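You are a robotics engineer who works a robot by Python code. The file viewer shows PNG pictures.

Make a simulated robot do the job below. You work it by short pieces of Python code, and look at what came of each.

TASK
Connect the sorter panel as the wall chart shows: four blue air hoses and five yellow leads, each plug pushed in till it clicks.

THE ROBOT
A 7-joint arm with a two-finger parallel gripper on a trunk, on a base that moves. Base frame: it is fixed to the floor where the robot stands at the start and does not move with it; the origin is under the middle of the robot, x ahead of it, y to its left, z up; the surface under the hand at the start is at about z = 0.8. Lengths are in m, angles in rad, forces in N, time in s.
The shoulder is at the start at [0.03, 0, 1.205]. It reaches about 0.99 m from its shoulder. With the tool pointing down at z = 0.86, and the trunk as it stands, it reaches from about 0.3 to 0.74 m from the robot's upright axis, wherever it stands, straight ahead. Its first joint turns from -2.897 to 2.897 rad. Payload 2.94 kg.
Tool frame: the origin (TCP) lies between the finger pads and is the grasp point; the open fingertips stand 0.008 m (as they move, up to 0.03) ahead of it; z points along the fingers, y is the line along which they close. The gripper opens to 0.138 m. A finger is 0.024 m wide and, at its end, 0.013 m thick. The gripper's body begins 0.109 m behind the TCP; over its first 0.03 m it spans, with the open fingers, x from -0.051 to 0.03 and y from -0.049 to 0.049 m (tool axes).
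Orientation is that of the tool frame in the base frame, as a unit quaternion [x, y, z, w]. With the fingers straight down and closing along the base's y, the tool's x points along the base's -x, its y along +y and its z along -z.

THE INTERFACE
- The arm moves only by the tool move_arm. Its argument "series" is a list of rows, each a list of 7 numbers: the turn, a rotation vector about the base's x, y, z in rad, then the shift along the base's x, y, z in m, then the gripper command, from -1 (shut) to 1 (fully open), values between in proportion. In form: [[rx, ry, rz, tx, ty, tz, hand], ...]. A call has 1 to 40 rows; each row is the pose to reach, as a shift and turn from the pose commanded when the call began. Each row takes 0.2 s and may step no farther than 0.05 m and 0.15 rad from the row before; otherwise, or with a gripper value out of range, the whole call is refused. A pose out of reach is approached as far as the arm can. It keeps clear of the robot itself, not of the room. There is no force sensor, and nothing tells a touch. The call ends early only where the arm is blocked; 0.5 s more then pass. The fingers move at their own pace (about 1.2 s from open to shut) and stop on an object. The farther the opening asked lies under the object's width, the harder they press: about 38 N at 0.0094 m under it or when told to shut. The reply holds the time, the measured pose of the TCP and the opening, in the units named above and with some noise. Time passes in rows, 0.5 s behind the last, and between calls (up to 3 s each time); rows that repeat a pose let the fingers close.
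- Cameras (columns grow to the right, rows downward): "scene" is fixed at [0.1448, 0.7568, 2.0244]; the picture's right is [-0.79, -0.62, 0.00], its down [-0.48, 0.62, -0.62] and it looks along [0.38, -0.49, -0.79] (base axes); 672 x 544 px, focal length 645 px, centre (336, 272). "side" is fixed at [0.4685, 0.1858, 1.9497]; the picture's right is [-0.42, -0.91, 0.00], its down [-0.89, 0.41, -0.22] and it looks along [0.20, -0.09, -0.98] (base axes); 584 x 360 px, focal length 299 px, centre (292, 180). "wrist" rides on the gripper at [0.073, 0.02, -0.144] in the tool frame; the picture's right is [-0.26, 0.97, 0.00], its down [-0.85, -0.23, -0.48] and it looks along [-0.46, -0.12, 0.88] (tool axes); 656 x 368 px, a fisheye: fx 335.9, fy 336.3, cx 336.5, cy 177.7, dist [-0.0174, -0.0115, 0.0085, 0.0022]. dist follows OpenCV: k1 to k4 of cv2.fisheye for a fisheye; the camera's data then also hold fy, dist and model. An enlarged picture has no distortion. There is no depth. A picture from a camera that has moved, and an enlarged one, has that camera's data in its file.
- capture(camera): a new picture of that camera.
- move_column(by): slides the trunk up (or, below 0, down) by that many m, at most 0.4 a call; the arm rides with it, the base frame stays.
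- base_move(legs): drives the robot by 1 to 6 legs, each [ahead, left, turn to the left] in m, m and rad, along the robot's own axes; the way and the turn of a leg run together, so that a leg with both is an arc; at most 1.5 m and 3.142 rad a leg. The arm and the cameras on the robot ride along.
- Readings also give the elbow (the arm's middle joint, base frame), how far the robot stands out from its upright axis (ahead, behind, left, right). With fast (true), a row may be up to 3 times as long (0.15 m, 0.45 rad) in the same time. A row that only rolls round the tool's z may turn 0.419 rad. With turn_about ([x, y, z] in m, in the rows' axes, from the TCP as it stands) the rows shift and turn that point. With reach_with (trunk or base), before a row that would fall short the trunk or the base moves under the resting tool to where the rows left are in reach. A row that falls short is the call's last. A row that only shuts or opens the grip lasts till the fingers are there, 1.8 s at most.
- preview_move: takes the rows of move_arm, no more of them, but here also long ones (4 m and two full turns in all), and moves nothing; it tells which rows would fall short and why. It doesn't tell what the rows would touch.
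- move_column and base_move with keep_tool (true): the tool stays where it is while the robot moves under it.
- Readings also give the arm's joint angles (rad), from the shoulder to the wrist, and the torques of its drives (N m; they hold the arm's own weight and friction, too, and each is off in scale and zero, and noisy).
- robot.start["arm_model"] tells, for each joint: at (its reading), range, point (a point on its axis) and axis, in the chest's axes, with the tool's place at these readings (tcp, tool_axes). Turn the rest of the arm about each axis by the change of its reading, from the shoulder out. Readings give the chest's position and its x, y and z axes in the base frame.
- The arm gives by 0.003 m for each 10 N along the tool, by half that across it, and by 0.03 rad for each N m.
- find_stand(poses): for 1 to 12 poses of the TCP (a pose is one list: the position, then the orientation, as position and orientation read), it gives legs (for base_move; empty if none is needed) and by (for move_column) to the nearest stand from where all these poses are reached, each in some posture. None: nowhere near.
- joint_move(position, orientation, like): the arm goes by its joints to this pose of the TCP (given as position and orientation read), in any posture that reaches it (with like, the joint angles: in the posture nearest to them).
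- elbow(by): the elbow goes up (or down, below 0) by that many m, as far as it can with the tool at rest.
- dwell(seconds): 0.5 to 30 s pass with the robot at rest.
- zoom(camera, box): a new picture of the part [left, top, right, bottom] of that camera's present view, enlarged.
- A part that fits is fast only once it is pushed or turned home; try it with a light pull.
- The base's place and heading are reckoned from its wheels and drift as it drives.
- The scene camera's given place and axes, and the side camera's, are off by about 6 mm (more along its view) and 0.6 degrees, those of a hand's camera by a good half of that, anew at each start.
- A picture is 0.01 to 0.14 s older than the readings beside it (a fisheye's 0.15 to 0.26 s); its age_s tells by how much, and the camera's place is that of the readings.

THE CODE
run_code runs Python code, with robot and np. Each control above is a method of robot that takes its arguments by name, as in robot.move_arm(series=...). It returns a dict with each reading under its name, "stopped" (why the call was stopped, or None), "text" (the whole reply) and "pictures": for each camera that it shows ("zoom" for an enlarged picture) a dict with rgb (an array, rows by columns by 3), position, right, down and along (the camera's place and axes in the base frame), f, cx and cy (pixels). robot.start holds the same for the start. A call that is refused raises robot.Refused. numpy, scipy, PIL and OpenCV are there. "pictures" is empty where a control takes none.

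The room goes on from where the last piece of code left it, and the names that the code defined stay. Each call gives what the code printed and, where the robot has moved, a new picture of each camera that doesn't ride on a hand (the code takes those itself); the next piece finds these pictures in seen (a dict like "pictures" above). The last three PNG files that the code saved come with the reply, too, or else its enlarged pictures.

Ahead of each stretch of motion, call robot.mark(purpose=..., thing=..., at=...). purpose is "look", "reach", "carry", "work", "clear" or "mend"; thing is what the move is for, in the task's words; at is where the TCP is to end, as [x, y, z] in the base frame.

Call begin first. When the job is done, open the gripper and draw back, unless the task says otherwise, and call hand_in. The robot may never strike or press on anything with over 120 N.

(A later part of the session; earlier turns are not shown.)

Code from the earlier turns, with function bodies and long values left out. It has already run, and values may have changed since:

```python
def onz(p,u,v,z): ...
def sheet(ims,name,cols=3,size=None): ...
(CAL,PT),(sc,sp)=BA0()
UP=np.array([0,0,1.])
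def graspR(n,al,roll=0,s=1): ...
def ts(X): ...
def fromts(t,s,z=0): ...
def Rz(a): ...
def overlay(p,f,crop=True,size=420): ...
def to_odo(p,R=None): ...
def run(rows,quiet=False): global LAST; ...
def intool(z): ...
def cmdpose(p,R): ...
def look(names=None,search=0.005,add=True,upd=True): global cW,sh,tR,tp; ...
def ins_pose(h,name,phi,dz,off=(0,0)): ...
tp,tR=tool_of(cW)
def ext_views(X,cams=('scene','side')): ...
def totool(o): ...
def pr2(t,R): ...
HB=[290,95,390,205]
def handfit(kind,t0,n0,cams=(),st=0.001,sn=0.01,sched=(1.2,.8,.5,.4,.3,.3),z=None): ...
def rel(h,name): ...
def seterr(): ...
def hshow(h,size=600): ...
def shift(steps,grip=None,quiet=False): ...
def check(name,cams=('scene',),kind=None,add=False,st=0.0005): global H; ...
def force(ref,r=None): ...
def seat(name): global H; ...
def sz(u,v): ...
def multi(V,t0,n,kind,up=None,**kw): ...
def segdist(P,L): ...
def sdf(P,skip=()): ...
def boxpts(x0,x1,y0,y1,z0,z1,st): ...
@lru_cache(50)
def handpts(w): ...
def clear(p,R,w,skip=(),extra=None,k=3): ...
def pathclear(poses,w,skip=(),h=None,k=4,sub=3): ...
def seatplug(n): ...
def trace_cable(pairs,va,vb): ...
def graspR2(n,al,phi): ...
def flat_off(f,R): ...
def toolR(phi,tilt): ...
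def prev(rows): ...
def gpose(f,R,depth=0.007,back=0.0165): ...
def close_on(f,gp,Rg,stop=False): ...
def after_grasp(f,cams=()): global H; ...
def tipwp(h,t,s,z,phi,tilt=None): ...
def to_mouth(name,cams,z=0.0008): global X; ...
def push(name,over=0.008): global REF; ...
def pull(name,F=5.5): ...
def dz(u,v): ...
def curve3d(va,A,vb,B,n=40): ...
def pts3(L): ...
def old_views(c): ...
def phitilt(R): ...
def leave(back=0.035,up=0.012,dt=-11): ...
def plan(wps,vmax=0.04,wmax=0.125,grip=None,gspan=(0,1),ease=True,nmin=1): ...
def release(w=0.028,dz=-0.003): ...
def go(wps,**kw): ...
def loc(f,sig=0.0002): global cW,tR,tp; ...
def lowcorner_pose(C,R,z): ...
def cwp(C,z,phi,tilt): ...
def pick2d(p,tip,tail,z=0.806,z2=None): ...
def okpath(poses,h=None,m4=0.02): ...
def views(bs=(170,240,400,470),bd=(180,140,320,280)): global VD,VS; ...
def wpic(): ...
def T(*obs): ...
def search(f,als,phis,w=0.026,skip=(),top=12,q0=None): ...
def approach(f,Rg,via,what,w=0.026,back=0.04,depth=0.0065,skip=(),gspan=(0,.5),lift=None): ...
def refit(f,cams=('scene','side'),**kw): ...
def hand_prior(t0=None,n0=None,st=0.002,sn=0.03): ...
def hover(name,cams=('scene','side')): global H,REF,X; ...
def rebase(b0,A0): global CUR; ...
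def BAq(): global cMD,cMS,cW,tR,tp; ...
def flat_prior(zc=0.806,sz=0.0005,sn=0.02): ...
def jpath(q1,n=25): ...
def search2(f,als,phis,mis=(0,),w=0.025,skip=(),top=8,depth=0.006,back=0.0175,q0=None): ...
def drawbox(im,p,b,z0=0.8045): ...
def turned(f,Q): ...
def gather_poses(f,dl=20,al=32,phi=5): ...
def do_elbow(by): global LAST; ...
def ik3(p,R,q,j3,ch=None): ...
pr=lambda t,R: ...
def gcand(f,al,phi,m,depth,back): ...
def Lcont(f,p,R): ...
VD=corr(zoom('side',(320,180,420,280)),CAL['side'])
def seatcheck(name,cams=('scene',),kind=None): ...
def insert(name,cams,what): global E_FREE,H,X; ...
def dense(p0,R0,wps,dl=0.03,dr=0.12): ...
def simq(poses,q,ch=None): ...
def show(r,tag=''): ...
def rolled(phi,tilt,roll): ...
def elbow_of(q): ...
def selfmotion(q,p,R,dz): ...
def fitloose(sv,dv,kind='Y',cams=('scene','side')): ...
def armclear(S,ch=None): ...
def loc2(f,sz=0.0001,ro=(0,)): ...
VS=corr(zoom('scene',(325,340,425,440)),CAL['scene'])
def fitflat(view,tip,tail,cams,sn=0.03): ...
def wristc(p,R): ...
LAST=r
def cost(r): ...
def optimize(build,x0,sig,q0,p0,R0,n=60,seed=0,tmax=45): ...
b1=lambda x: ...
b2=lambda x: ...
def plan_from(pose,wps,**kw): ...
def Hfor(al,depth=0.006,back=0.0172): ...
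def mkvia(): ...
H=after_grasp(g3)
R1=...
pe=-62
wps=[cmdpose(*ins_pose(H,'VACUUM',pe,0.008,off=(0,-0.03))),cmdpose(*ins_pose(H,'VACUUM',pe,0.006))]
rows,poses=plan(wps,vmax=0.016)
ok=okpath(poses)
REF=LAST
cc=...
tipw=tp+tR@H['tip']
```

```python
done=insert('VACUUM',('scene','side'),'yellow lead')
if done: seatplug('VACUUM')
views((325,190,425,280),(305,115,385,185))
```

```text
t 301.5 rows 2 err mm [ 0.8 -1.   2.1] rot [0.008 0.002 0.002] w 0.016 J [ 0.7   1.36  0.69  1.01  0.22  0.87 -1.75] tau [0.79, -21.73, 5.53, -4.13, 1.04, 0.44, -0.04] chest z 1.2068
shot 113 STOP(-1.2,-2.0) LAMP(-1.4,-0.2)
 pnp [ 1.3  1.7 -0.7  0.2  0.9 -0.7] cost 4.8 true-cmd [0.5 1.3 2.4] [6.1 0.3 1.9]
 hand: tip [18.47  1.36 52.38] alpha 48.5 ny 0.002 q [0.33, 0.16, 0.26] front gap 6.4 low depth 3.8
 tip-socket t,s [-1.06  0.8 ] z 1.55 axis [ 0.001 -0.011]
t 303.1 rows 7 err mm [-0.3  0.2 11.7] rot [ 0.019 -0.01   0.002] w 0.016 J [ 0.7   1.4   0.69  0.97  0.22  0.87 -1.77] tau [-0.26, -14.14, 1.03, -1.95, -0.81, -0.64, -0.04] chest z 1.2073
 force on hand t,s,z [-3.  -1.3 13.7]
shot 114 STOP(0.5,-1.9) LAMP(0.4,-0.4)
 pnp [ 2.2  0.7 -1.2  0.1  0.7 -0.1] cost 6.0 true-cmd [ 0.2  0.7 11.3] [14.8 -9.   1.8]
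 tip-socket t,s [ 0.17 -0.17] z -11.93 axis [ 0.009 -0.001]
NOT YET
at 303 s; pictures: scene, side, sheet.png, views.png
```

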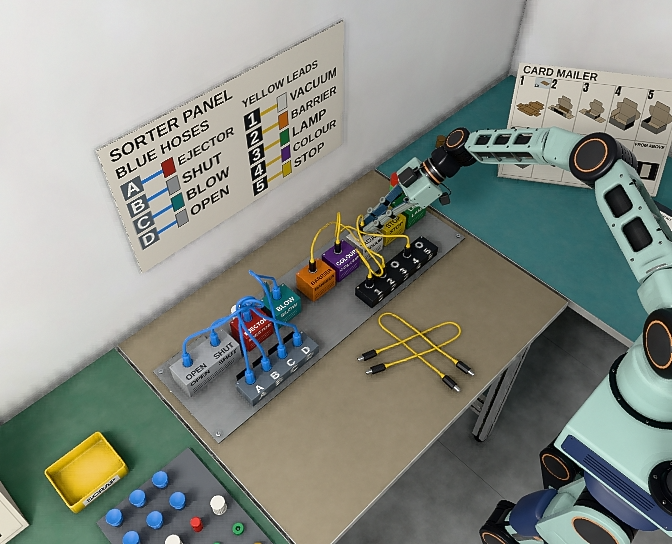

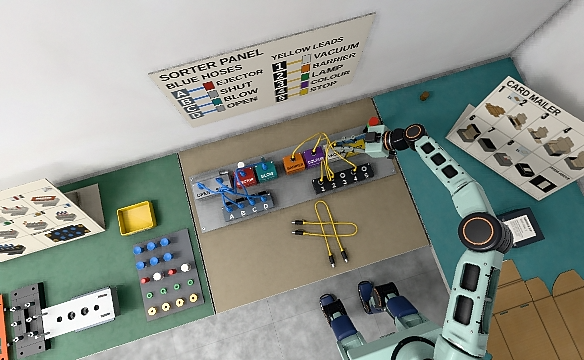

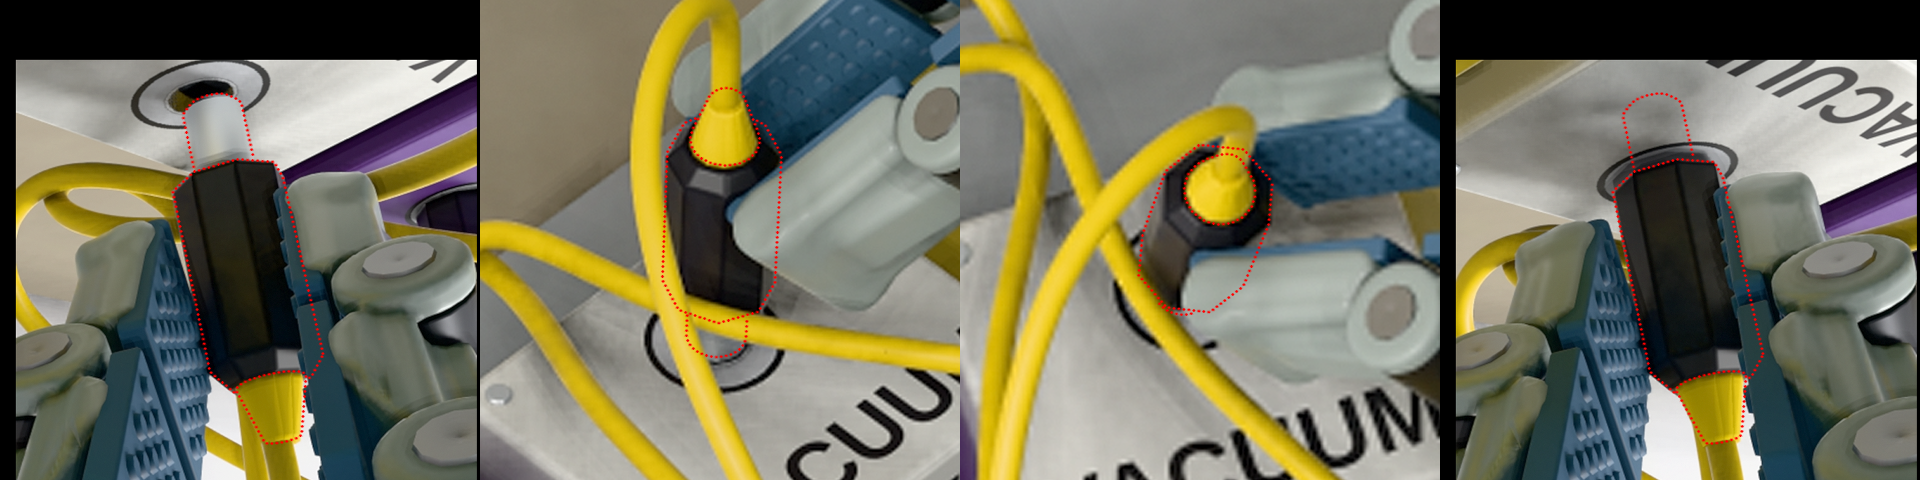

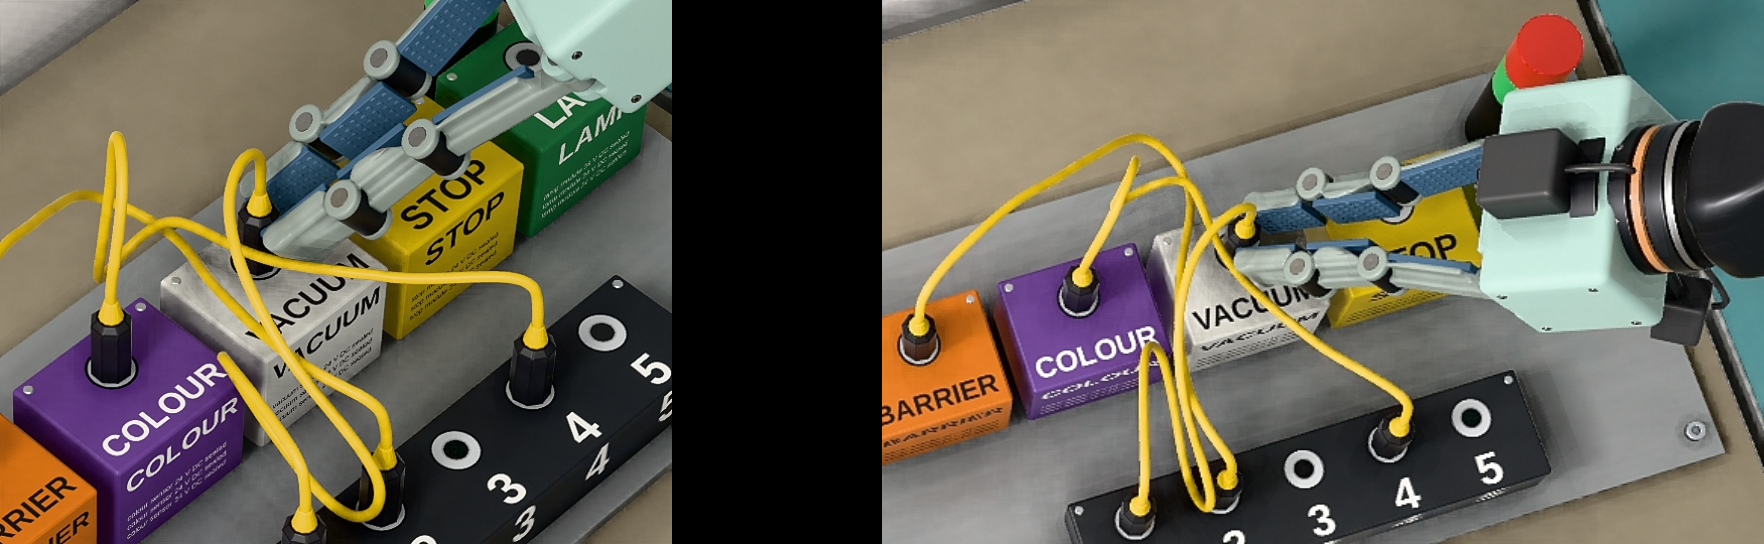

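```python
shift([-0.002*UP,-0.0045*UP]); F=force(REF); look(add=False); X=rel(H,'VACUUM')
z1=intool(robot.zoom(camera='wrist',box=HB)['pictures']['zoom']); s1=ext_views(PT['VACUUM']+0.012*UP,('scene',))[0]
f_=dict(tip=PT['VACUUM']-0.013*UP,R=tR@H['R'],S=H['S'],kind='Y'); sheet([overlay(z1,H,size=600),overlay(s1,f_,size=600)],'sheet',cols=2)
```

```text
t 303.7 rows 2 err mm [-0.3  0.1 16. ] rot [ 0.022 -0.016  0.002] w 0.016 J [ 0.7   1.41  0.7   0.97  0.23  0.87 -1.78] tau [0.91, -10.43, -3.03, 0.38, -2.21, -0.97, 0.07] chest z 1.207
 force on hand t,s,z [-1.9 -0.4 21.3]
shot 115 STOP(0.6,-0.3) LAMP(0.2,-0.3)
 pnp [ 0.6  0.1 -0.1  1.7  1.  -1.2] cost 2.0 true-cmd [-0.1  0.6 14.4] [ 20.6 -16.3   5.5]
 tip-socket t,s [0.11 0.07] z -13.1 axis [0.015 0.006]
at 304 s; pictures: scene, side, sheet.png
```

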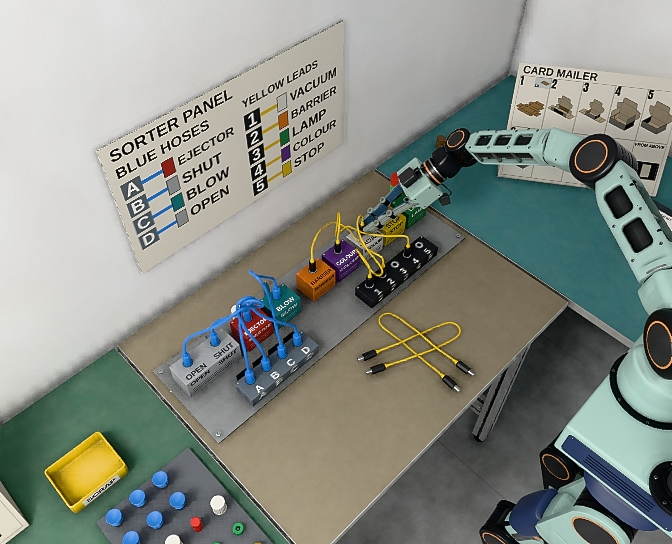

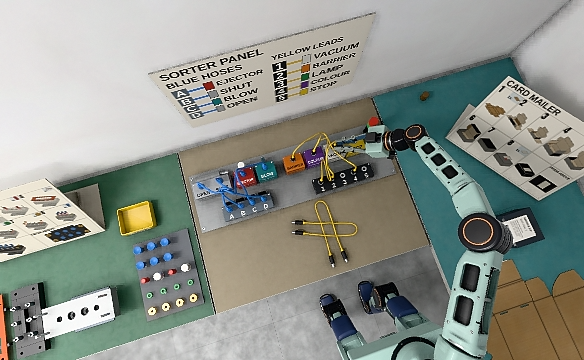

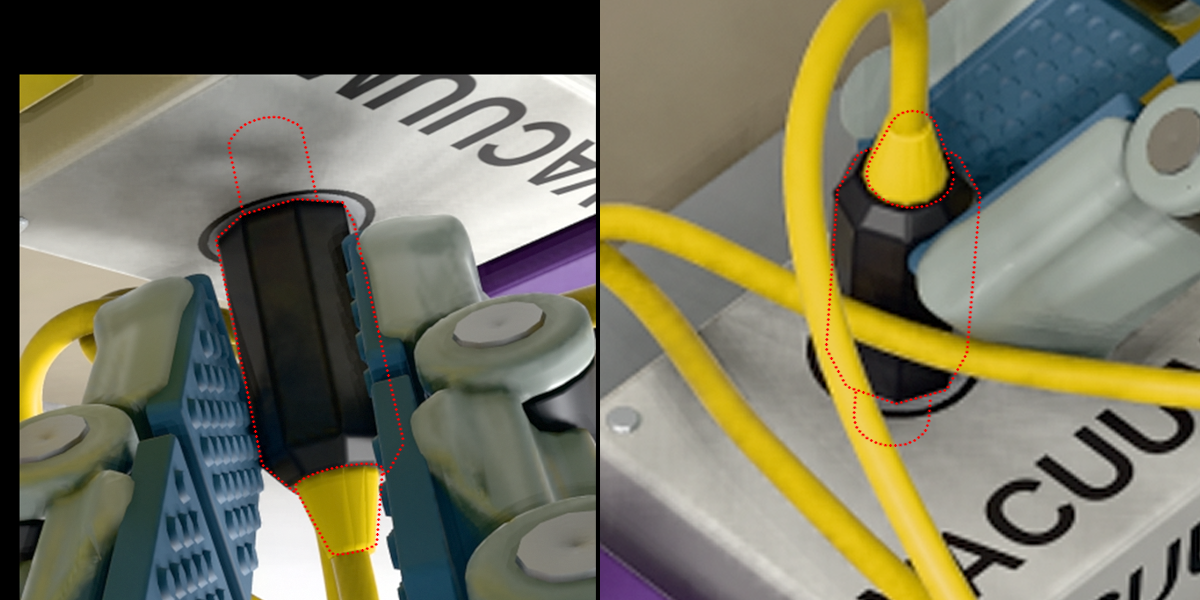

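```python
X,F=pull('VACUUM',F=2.0); s1=ext_views(PT['VACUUM']+0.012*UP,('scene',))[0]; sheet([overlay(H['vs'][1],H,size=600),overlay(s1,f_,size=600)],'sheet',cols=2)
if X[2]<-0.0124: seatplug('VACUUM'); print('SEATED')
views((340,290,490,410),(280,190,380,275))
```

```text
t 304.4 rows 2 err mm [0.5 0.7 0.2] rot [ 0.006 -0.001 -0.002] w 0.016 J [ 0.69  1.38  0.69  0.99  0.22  0.86 -1.76] tau [-0.46, -22.04, 5.83, -4.17, 1.26, 0.8, 0.08] chest z 1.2067
 force on hand t,s,z [ 0.5 -0.9 -0.9]
shot 116 STOP(1.7,0.3) LAMP(2.4,-0.3)
 pnp [ 0.8 -1.  -0.3 -2.4 -0.9  3.1] cost 6.1 true-cmd [ 0.9  1.2 -1.6] [ 8.5  0.6 -2.4]
 tip-socket t,s [ 0.55 -0.01] z -13.79 axis [ 0.    -0.008]
SEATED
at 304 s; pictures: scene, side, sheet.png, views.png
```

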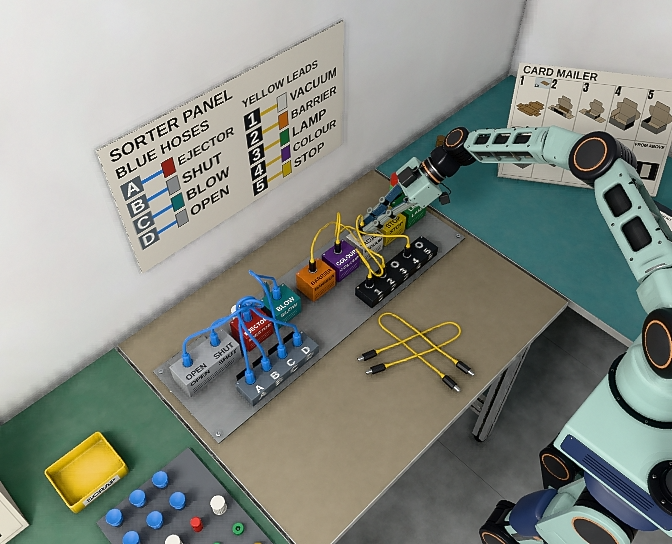

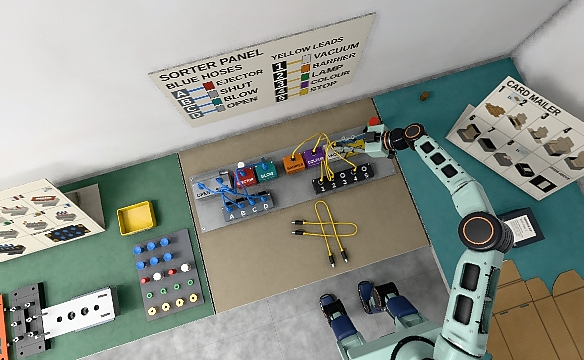

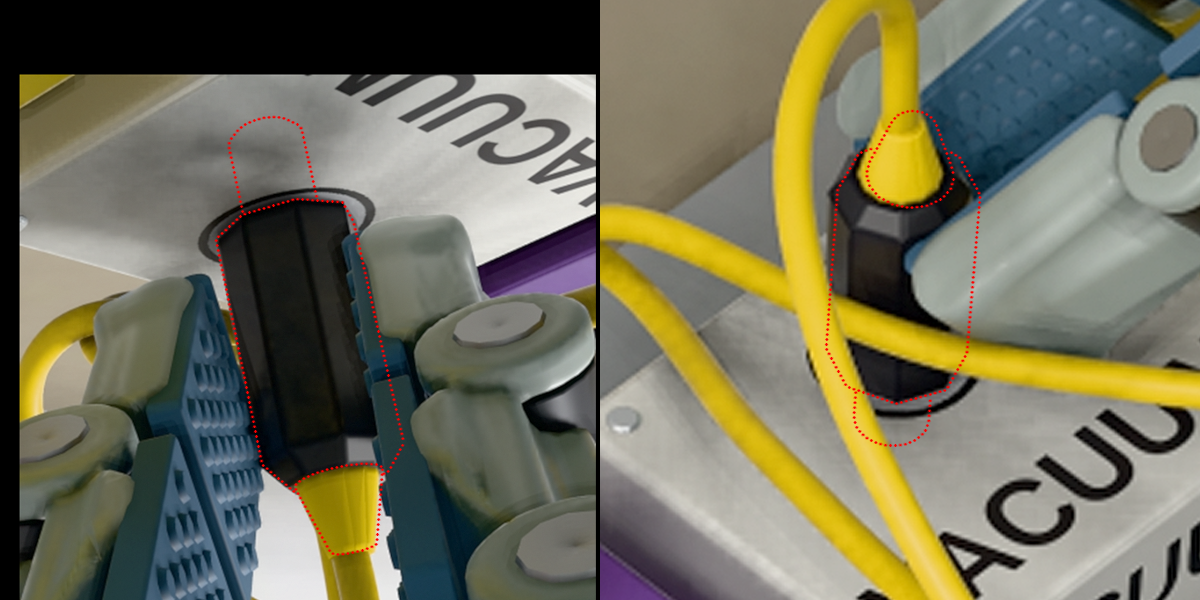

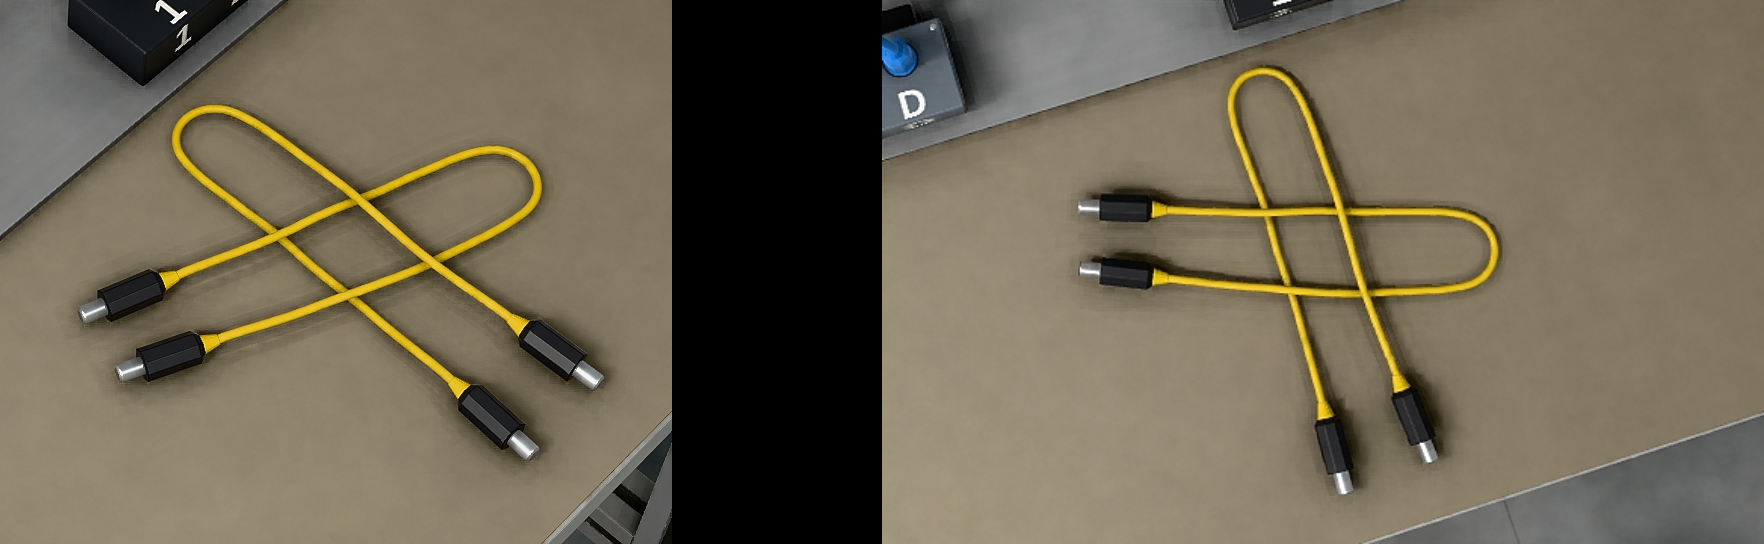

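```python
shift([0.0032*UP]); F=force(REF); look(add=False); X=rel(H,'VACUUM')
F4b=multi(*(lambda t0,n0:(ext_views(t0-0.026*n0),t0,n0))(*pick2d(VD,dz(1431,461),dz(1398,373))),'Y',prior=flat_prior(sn=0.04),sched=(3,2,1.2,.8,.5,.4)); hshow(F4b,500)
for nm,uv in dict(x1=(1266,213),x2=(1290,290),bend4=(1262,70),bend3=(1495,250)).items(): print(nm,ts(onz(VD,*dz(*uv),0.803)).round(3))
```

```text
t 304.7 rows 1 err mm [ 0.8  0.9 -2.7] rot [0.003 0.007 0.003] w 0.016 J [ 0.69  1.38  0.68  0.99  0.22  0.86 -1.75] tau [0.05, -27.12, 8.98, -5.17, 2.37, 1.23, 0.08] chest z 1.2068
 force on hand t,s,z [ 1.5 -0.6 -9. ]
shot 117 STOP(2.1,1.2) LAMP(2.5,0.8)
 pnp [ 0.7 -1.  -1.5 -1.  -0.7  1.8] cost 5.0 true-cmd [ 0.7  1.5 -4.1] [2.3 4.  0.4]
 tip-socket t,s [ 0.07 -0.05] z -13.32 axis [-0.002 -0.015]
 length 52.5
 plug tip t,s [0.3278 0.0691] z 0.8055 n t,s [-0.998 -0.064] nz -0.011 q [0.38, 0.25]
x1 [0.491 0.115]
x2 [0.444 0.116]
bend4 [0.573 0.09 ]
bend3 [ 0.43  -0.008]
at 305 s; pictures: scene, side, sheet.png
```

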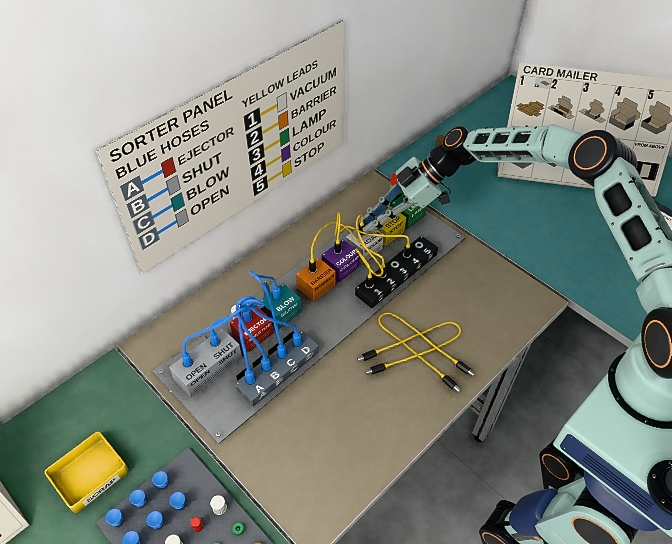

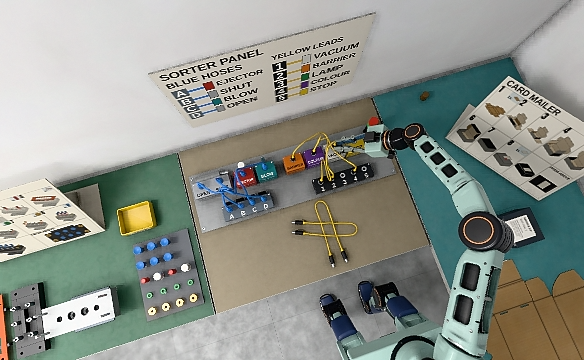

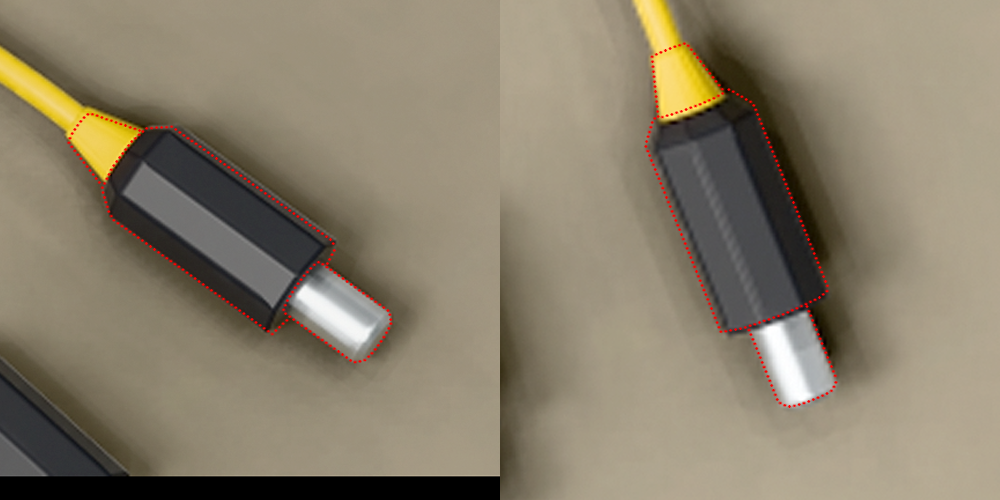

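```python
Rg=graspR(F4b['R'][:,0],np.radians(44)); gp=gpose(F4b,Rg,0.0058,0.0172); print(np.round(phitilt(Rg)[:2]),round(flat_off(F4b,Rg)))
def mkvia(): return [leave(back=0.05,up=0.025,dt=-10),(fromts(0.60,-0.13,0.96),toolR(-40,12)),(fromts(0.46,0.0,0.92),toolR(-15,-25))]
rows,ok=approach(F4b,Rg,mkvia(),'top plug of the fourth yellow lead',w=0.026,back=0.035,depth=0.0058,skip=('PVACUUM',))
if ok:
    release(0.026,dz=-0.005); rows,ok=approach(F4b,Rg,mkvia(),'top plug of the fourth yellow lead',w=0.026,back=0.035,depth=0.0058,skip=('PVACUUM',))
    run(rows); look(add=False); wpic(); g=loc2(F4b,ro=(-15,0,15)); hshow(g,600)
```

```text
[ -4. -45.] 20
 at grasp [(2.2, 'table', 'finger'), (84.3, 'd3', 'wrist'), (85.1, 'MB', 'box')] flat 20
 clear [(-4.5, 'd2', 'knuckle', 0), (13.6, 'VACUUM', 'finger', 0), (21.3, 'STOP', 'finger', 0), (23.2, 'd1', 'finger', 0)]
 rows 20 end J [-0.15  1.16 -0.05  1.52  0.09  1.25 -0.  ] margin [2.17 0.74 1.91 0.88 2.66 0.66 1.28] err 0.0 max step 0.15
 at grasp [(2.2, 'table', 'finger'), (84.3, 'd3', 'wrist'), (85.1, 'MB', 'box')] flat 20
 clear [(-7.0, 'd2', 'knuckle', 0), (8.6, 'VACUUM', 'finger', 0), (16.9, 'STOP', 'finger', 0), (22.2, 'd1', 'finger', 0)]
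 rows 20 end J [-0.15  1.16 -0.05  1.52  0.09  1.26 -0.  ] margin [2.17 0.73 1.91 0.88 2.66 0.66 1.28] err 0.0 max step 0.15
t 309.7 rows 19 err mm [-0.  -0.5  2.6] rot [ 0.001 -0.008 -0.003] w 0.0258 J [-0.15  1.13 -0.06  1.46  0.09  1.34 -0.  ] tau [1.26, -19.7, -0.63, -3.1, 0.11, 1.21, -0.03] chest z 1.2051
shot 118 
 pnp [0. 0. 0. 0. 0. 0.] cost 0.0 true-cmd [0.7 0.2 0.9] [ 1.  -7.7 -1.3]
 seen minus known [-1.   1.2 -0.2] [0.57] flat -1
at 310 s; pictures: scene, side, w.png, sheet.png
```

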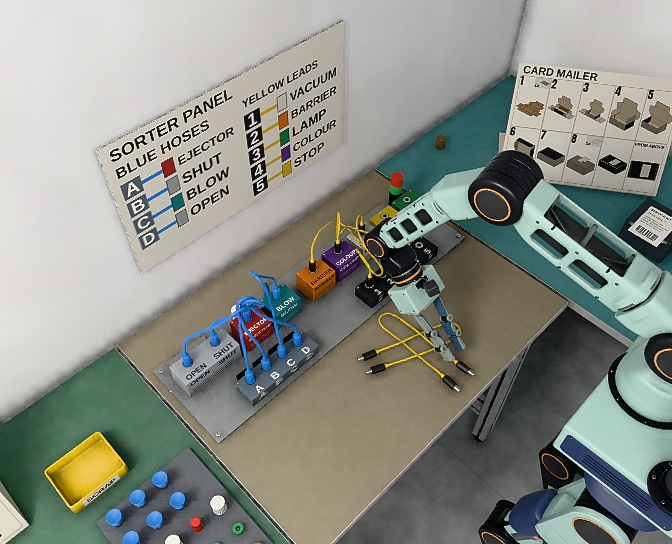

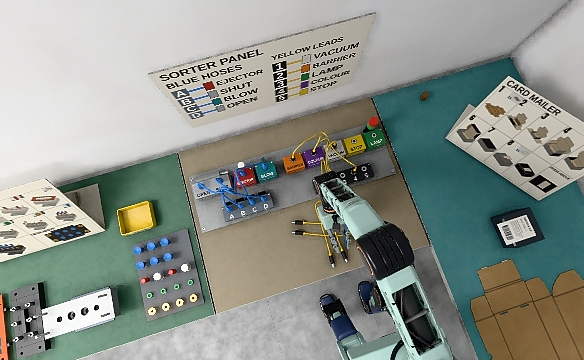

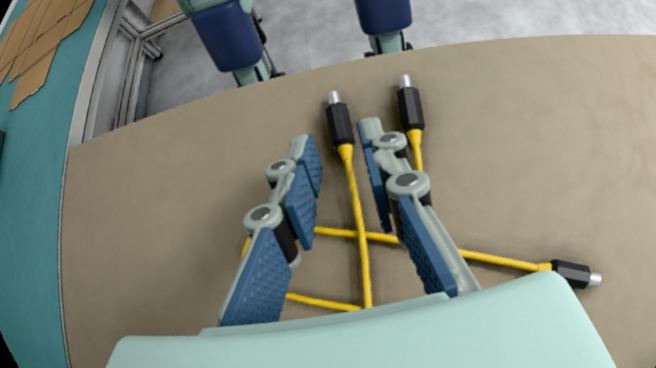

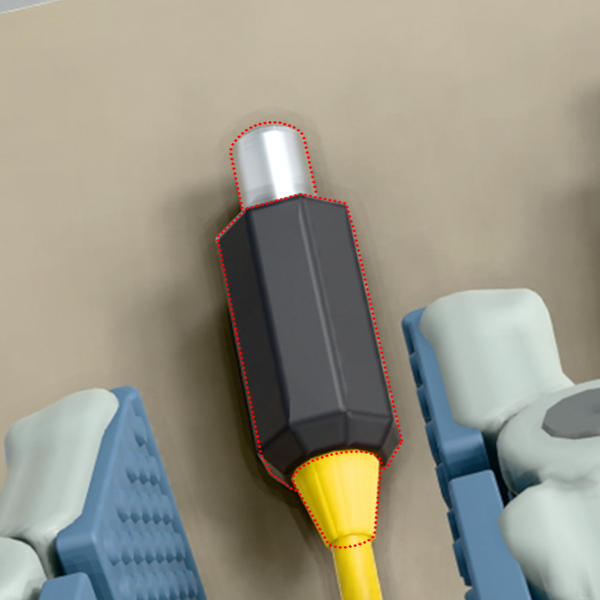

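```python
gp=gpose(g,Rg,0.006,0.0172); REF=LAST; close_on(g,gp,Rg); force(REF); H=after_grasp(g); hshow(H,400)
wps=[tipwp(H,0.345,0.072,0.875,-4,-36),tipwp(H,0.41,0.09,1.0,-8,-15),tipwp(H,0.45,0.095,1.10,-18,-2),tipwp(H,0.47,0.08,1.23,-32,8)]
rows,poses=plan(wps,vmax=0.03); ok=okpath(poses); pathclear(poses,0.016,('table',),H)
if ok and abs(LAST['width']-0.016)<0.0015:
    robot.mark(purpose='carry',thing='fourth yellow lead, lifted out of its neighbour, to socket 5',at=list(map(float,to_odo(wps[-1][0]))))
    run(rows); look(add=False); views((330,170,530,410),(270,170,400,275))
```

```text
t 311.4 rows 5 err mm [0.3 1.  1.8] rot [-0.004 -0.011 -0.003] w 0.0156 J [-0.16  1.15 -0.05  1.53  0.1   1.25  0.  ] tau [0.41, -18.71, -1.51, -2.21, -0.09, 1.39, -0.09] chest z 1.2051
 force on hand t,s,z [1.6 1.  0.9]
shot 119 
 pnp [0. 0. 0. 0. 0. 0.] cost 0.0 true-cmd [ 2.4 -0.5 -0.2] [-2.8 -9.2 -3.9]
 before closing: grip point [-3.   1.7 29.6] n [ 0.695 -0.001  0.719]
 expected tip [17.89  1.1  51.19] 44.0
 hand: tip [14.98  0.44 49.99] alpha 42.8 ny -0.016 q [0.37] front gap 3.3 low depth 6.5
 rows 19 end J [-0.16  0.05 -0.05  1.65  0.06  1.31 -0.45] margin [2.63 0.95 2.5  0.72 2.77 0.69 2.55] err 0.0 max step 0.1
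 clear [(87.9, 'd3', 'wrist', 0), (88.4, 'MB', 'box', 0), (93.0, 'd1', 'wrist', 0), (95.3, 'Pn1', 'box', 0)]
t 315.7 rows 19 err mm [0.2 0.5 4.3] rot [ 0.004 -0.005 -0.005] w 0.0156 J [-0.14  0.05 -0.04  1.64  0.07  1.32 -0.45] tau [1.53, -9.96, -1.14, -7.69, 0.21, -0.1, 0.05] chest z 1.2051
shot 120 
 pnp [0. 0. 0. 0. 0. 0.] cost 0.0 true-cmd [1.7 1.3 3.2] [ 1.  -4.1 -4.2]
at 316 s; pictures: scene, side, sheet.png, views.png
```

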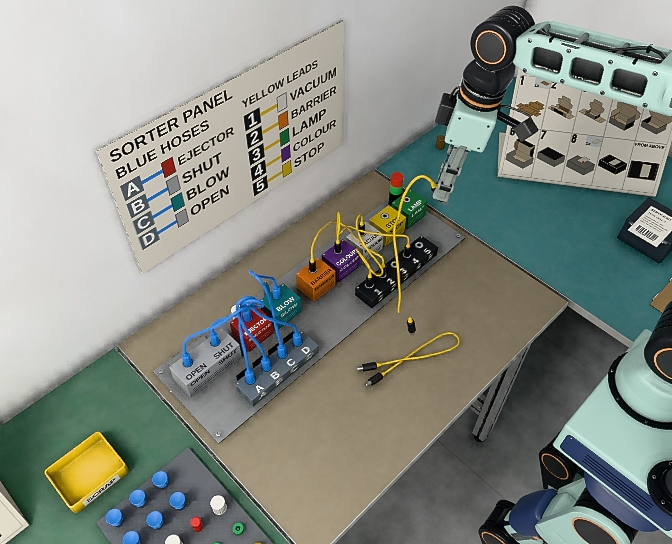

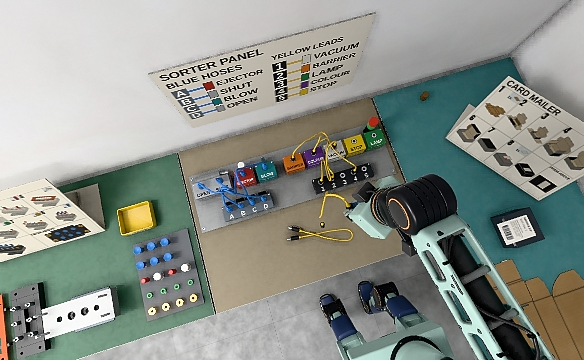

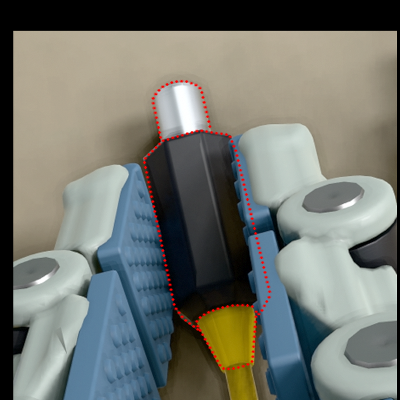

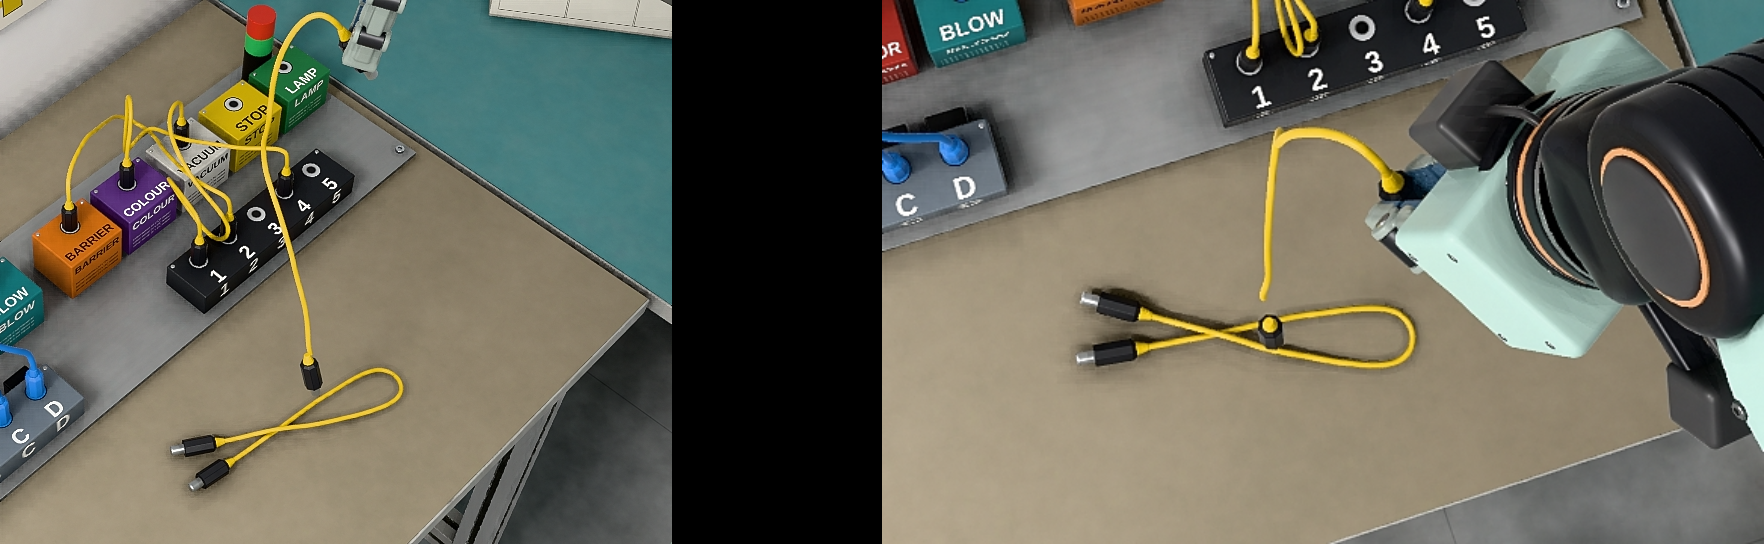

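```python
pe=-70
w1=[tipwp(H,0.455,-0.14,1.205,-62,12)]
rows1,poses1=plan(w1,vmax=0.033,ease=False)
wps=[tipwp(H,0.457,-0.145,1.135,-66,16),tipwp(H,0.51,-0.14,1.02,pe,28),tipwp(H,0.585,-0.115,0.915,pe,40),cmdpose(*ins_pose(H,'n5',pe,0.032)),cmdpose(*ins_pose(H,'n5',pe,0.010))]
rows2,poses2=plan_from(poses1[-1],wps,vmax=0.036); rows=rows1+rows2; poses=poses1+poses2; print(len(rows1)); ok=okpath(poses,H); pathclear(poses,0.016,(),H)
if ok:
    robot.mark(purpose='carry',thing='fourth yellow lead to socket 5',at=list(map(float,to_odo(wps[-1][0]))))
    run(rows); hover('n5'); views((330,180,530,360),(295,115,425,245))
```

```text
7
 rows 22 end J [ 0.52  1.17 -0.07  1.19  0.89  1.16 -2.28] margin [2.34 0.89 2.26 0.82 1.97 0.62 0.68] err 0.0 max step 0.18
 tip [(468, 48, 1226), (464, -15, 1219), (459, -77, 1212), (455, -140, 1205), (457, -143, 1161), (475, -143, 1096), (504, -140, 1035), (540, -130, 978), (580, -117, 923), (624, -109, 874), (637, -107, 843)]
 clear [(7.2, 'MB', 'plug', 21), (28.6, 'Pn4', 'plug', 20), (35.2, 'd2', 'plug', 21), (37.1, 'plate', 'plug', 21)]
t 321.0 rows 22 err mm [0.2 0.8 3. ] rot [ 0.002  0.001 -0.002] w 0.0159 J [ 0.52  1.17 -0.07  1.2   0.89  1.15 -2.27] tau [1.33, -22.51, 0.05, -4.98, 0.92, 0.92, -0.08] chest z 1.2057
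shot 121 STOP(-1.5,-1.8) LAMP(-1.4,-0.7) n5(-0.1,-1.2)
 pnp [ 0.4  0.5 -0.9 -0.8  1.1  0. ] cost 2.0 true-cmd [1.5 1.7 2. ] [ 0.7  0.2 -2.4]
 hand: tip [15.4   0.57 49.7 ] alpha 43.6 ny -0.018 q [0.33, 0.46, 0.22] front gap 3.2 low depth 6.6
 tip-socket t,s [-0.74 -0.11] z 8.65 axis [-0.007 -0.015]
at 321 s; pictures: scene, side, w.png, sheet.png, views.png
```

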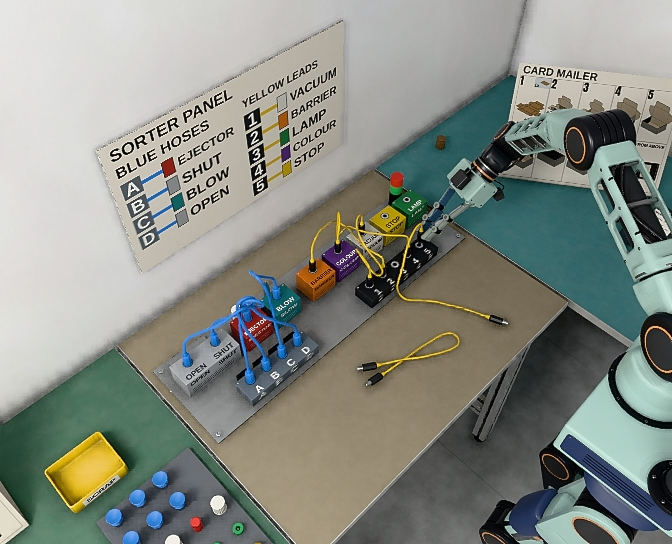

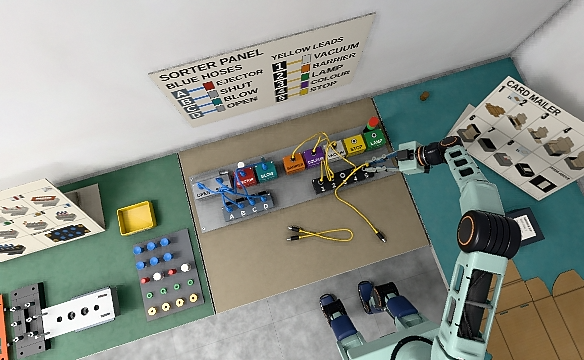

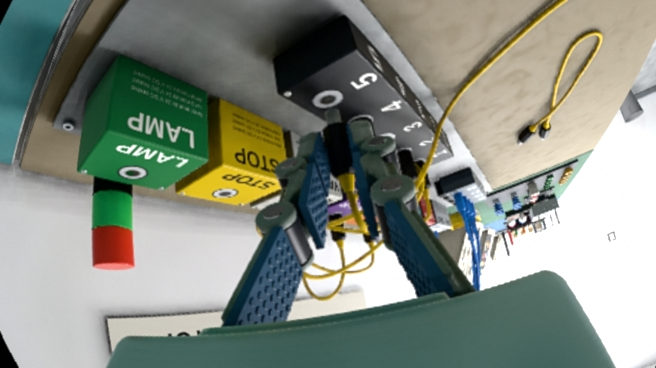

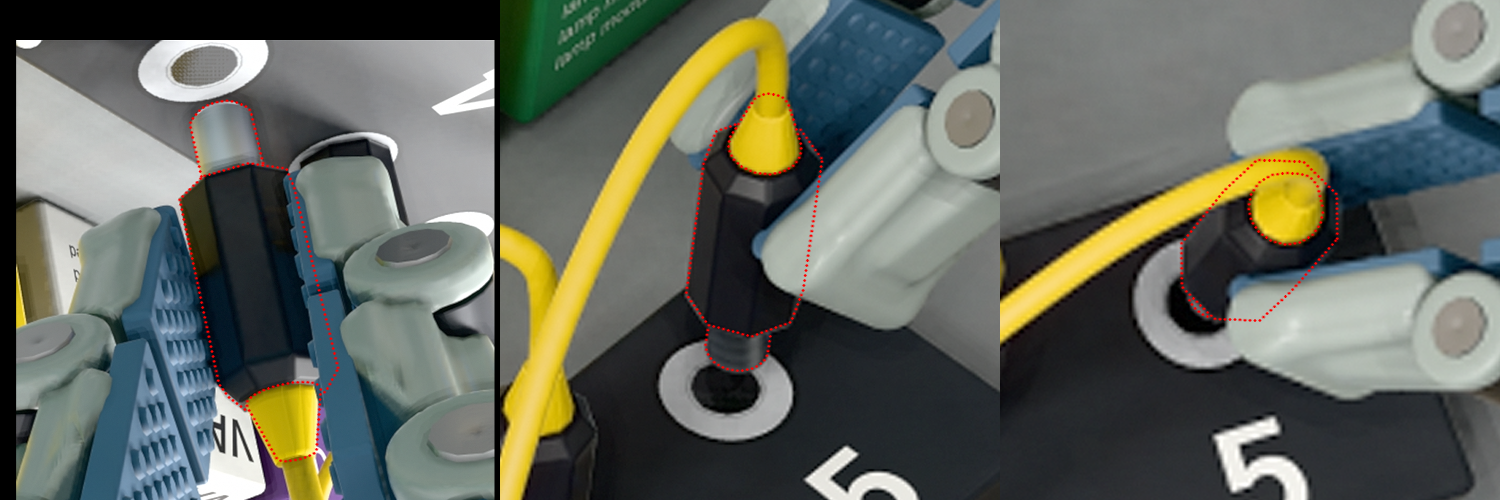

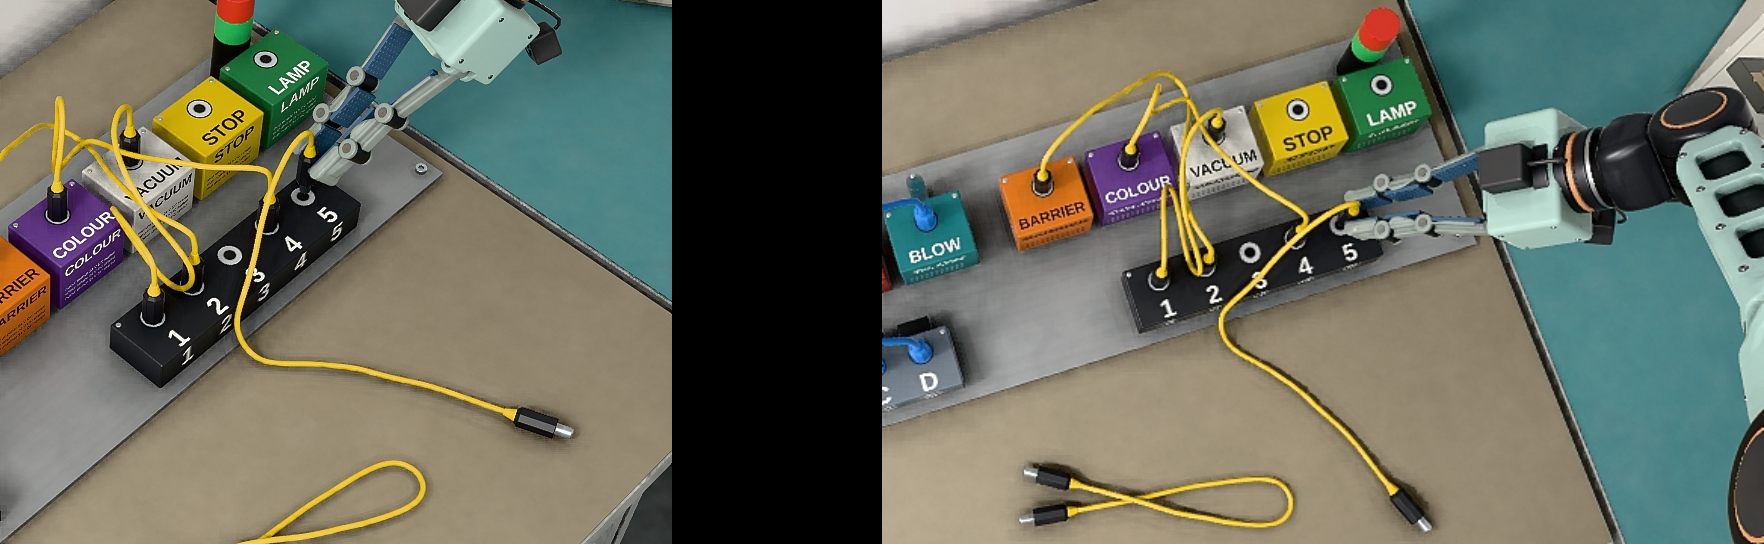

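```python
push.__defaults__=(0.0105,)
done=insert('n5',('scene','side'),'yellow lead')
if done: seatplug('n5')
views((380,230,540,360),(320,150,420,260))
```

```text
t 321.8 rows 2 err mm [1.  0.6 2. ] rot [ 0.011  0.002 -0.002] w 0.0159 J [ 0.53  1.2  -0.05  1.17  0.9   1.17 -2.28] tau [0.8, -22.52, 0.16, -5.27, 1.07, 0.93, -0.1] chest z 1.2057
shot 122 STOP(-2.6,-2.7) LAMP(-2.1,-0.7)
 pnp [ 0.8  0.4 -2.  -2.   1.   0.5] cost 6.0 true-cmd [0.5 0.9 1.9] [10.1 -1.  -2.3]
 hand: tip [15.21  0.52 50.29] alpha 43.5 ny -0.017 q [0.33, 0.33, 0.19] front gap 3.5 low depth 6.1
 tip-socket t,s [-0.71  0.06] z 0.65 axis [0.    0.011]
t 323.5 rows 7 err mm [-0.6 -0.4 13.9] rot [ 0.022 -0.008  0.004] w 0.0159 J [ 0.53  1.25 -0.07  1.13  0.92  1.18 -2.3 ] tau [0.72, -11.77, -2.33, -2.21, -1.0, -2.18, -0.05] chest z 1.2066
 force on hand t,s,z [-2.7 -0.2 18.9]
shot 123 LAMP(1.8,1.3)
 pnp [-0.3 -0.5 -0.2  0.4 -0.3  0.3] cost 0.5 true-cmd [ 1.4  1.4 11.3] [20.  -9.9  1. ]
 tip-socket t,s [1.12 1.13] z -14.02 axis [0.008 0.022]
t 324.1 rows 2 err mm [-0.3  0.1  1.2] rot [ 0.009  0.001 -0.004] w 0.0159 J [ 0.52  1.23 -0.07  1.15  0.92  1.17 -2.3 ] tau [1.15, -24.04, -0.61, -5.26, 0.94, 1.79, 0.1] chest z 1.2065
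 force on hand t,s,z [ 2.9  0.9 -4. ]
shot 124 STOP(3.6,2.6) LAMP(5.2,2.6)
 pnp [ 0.6 -2.  -1.2 -3.4  0.9  3.5] cost 12.5 true-cmd [ 0.3  1.4 -0.4] [13.2  2.  -3.3]
 tip-socket t,s [-0.36  0.62] z -12.88 axis [-0.003  0.014]
SEATED
at 324 s; pictures: scene, side, sheet.png, views.png
```

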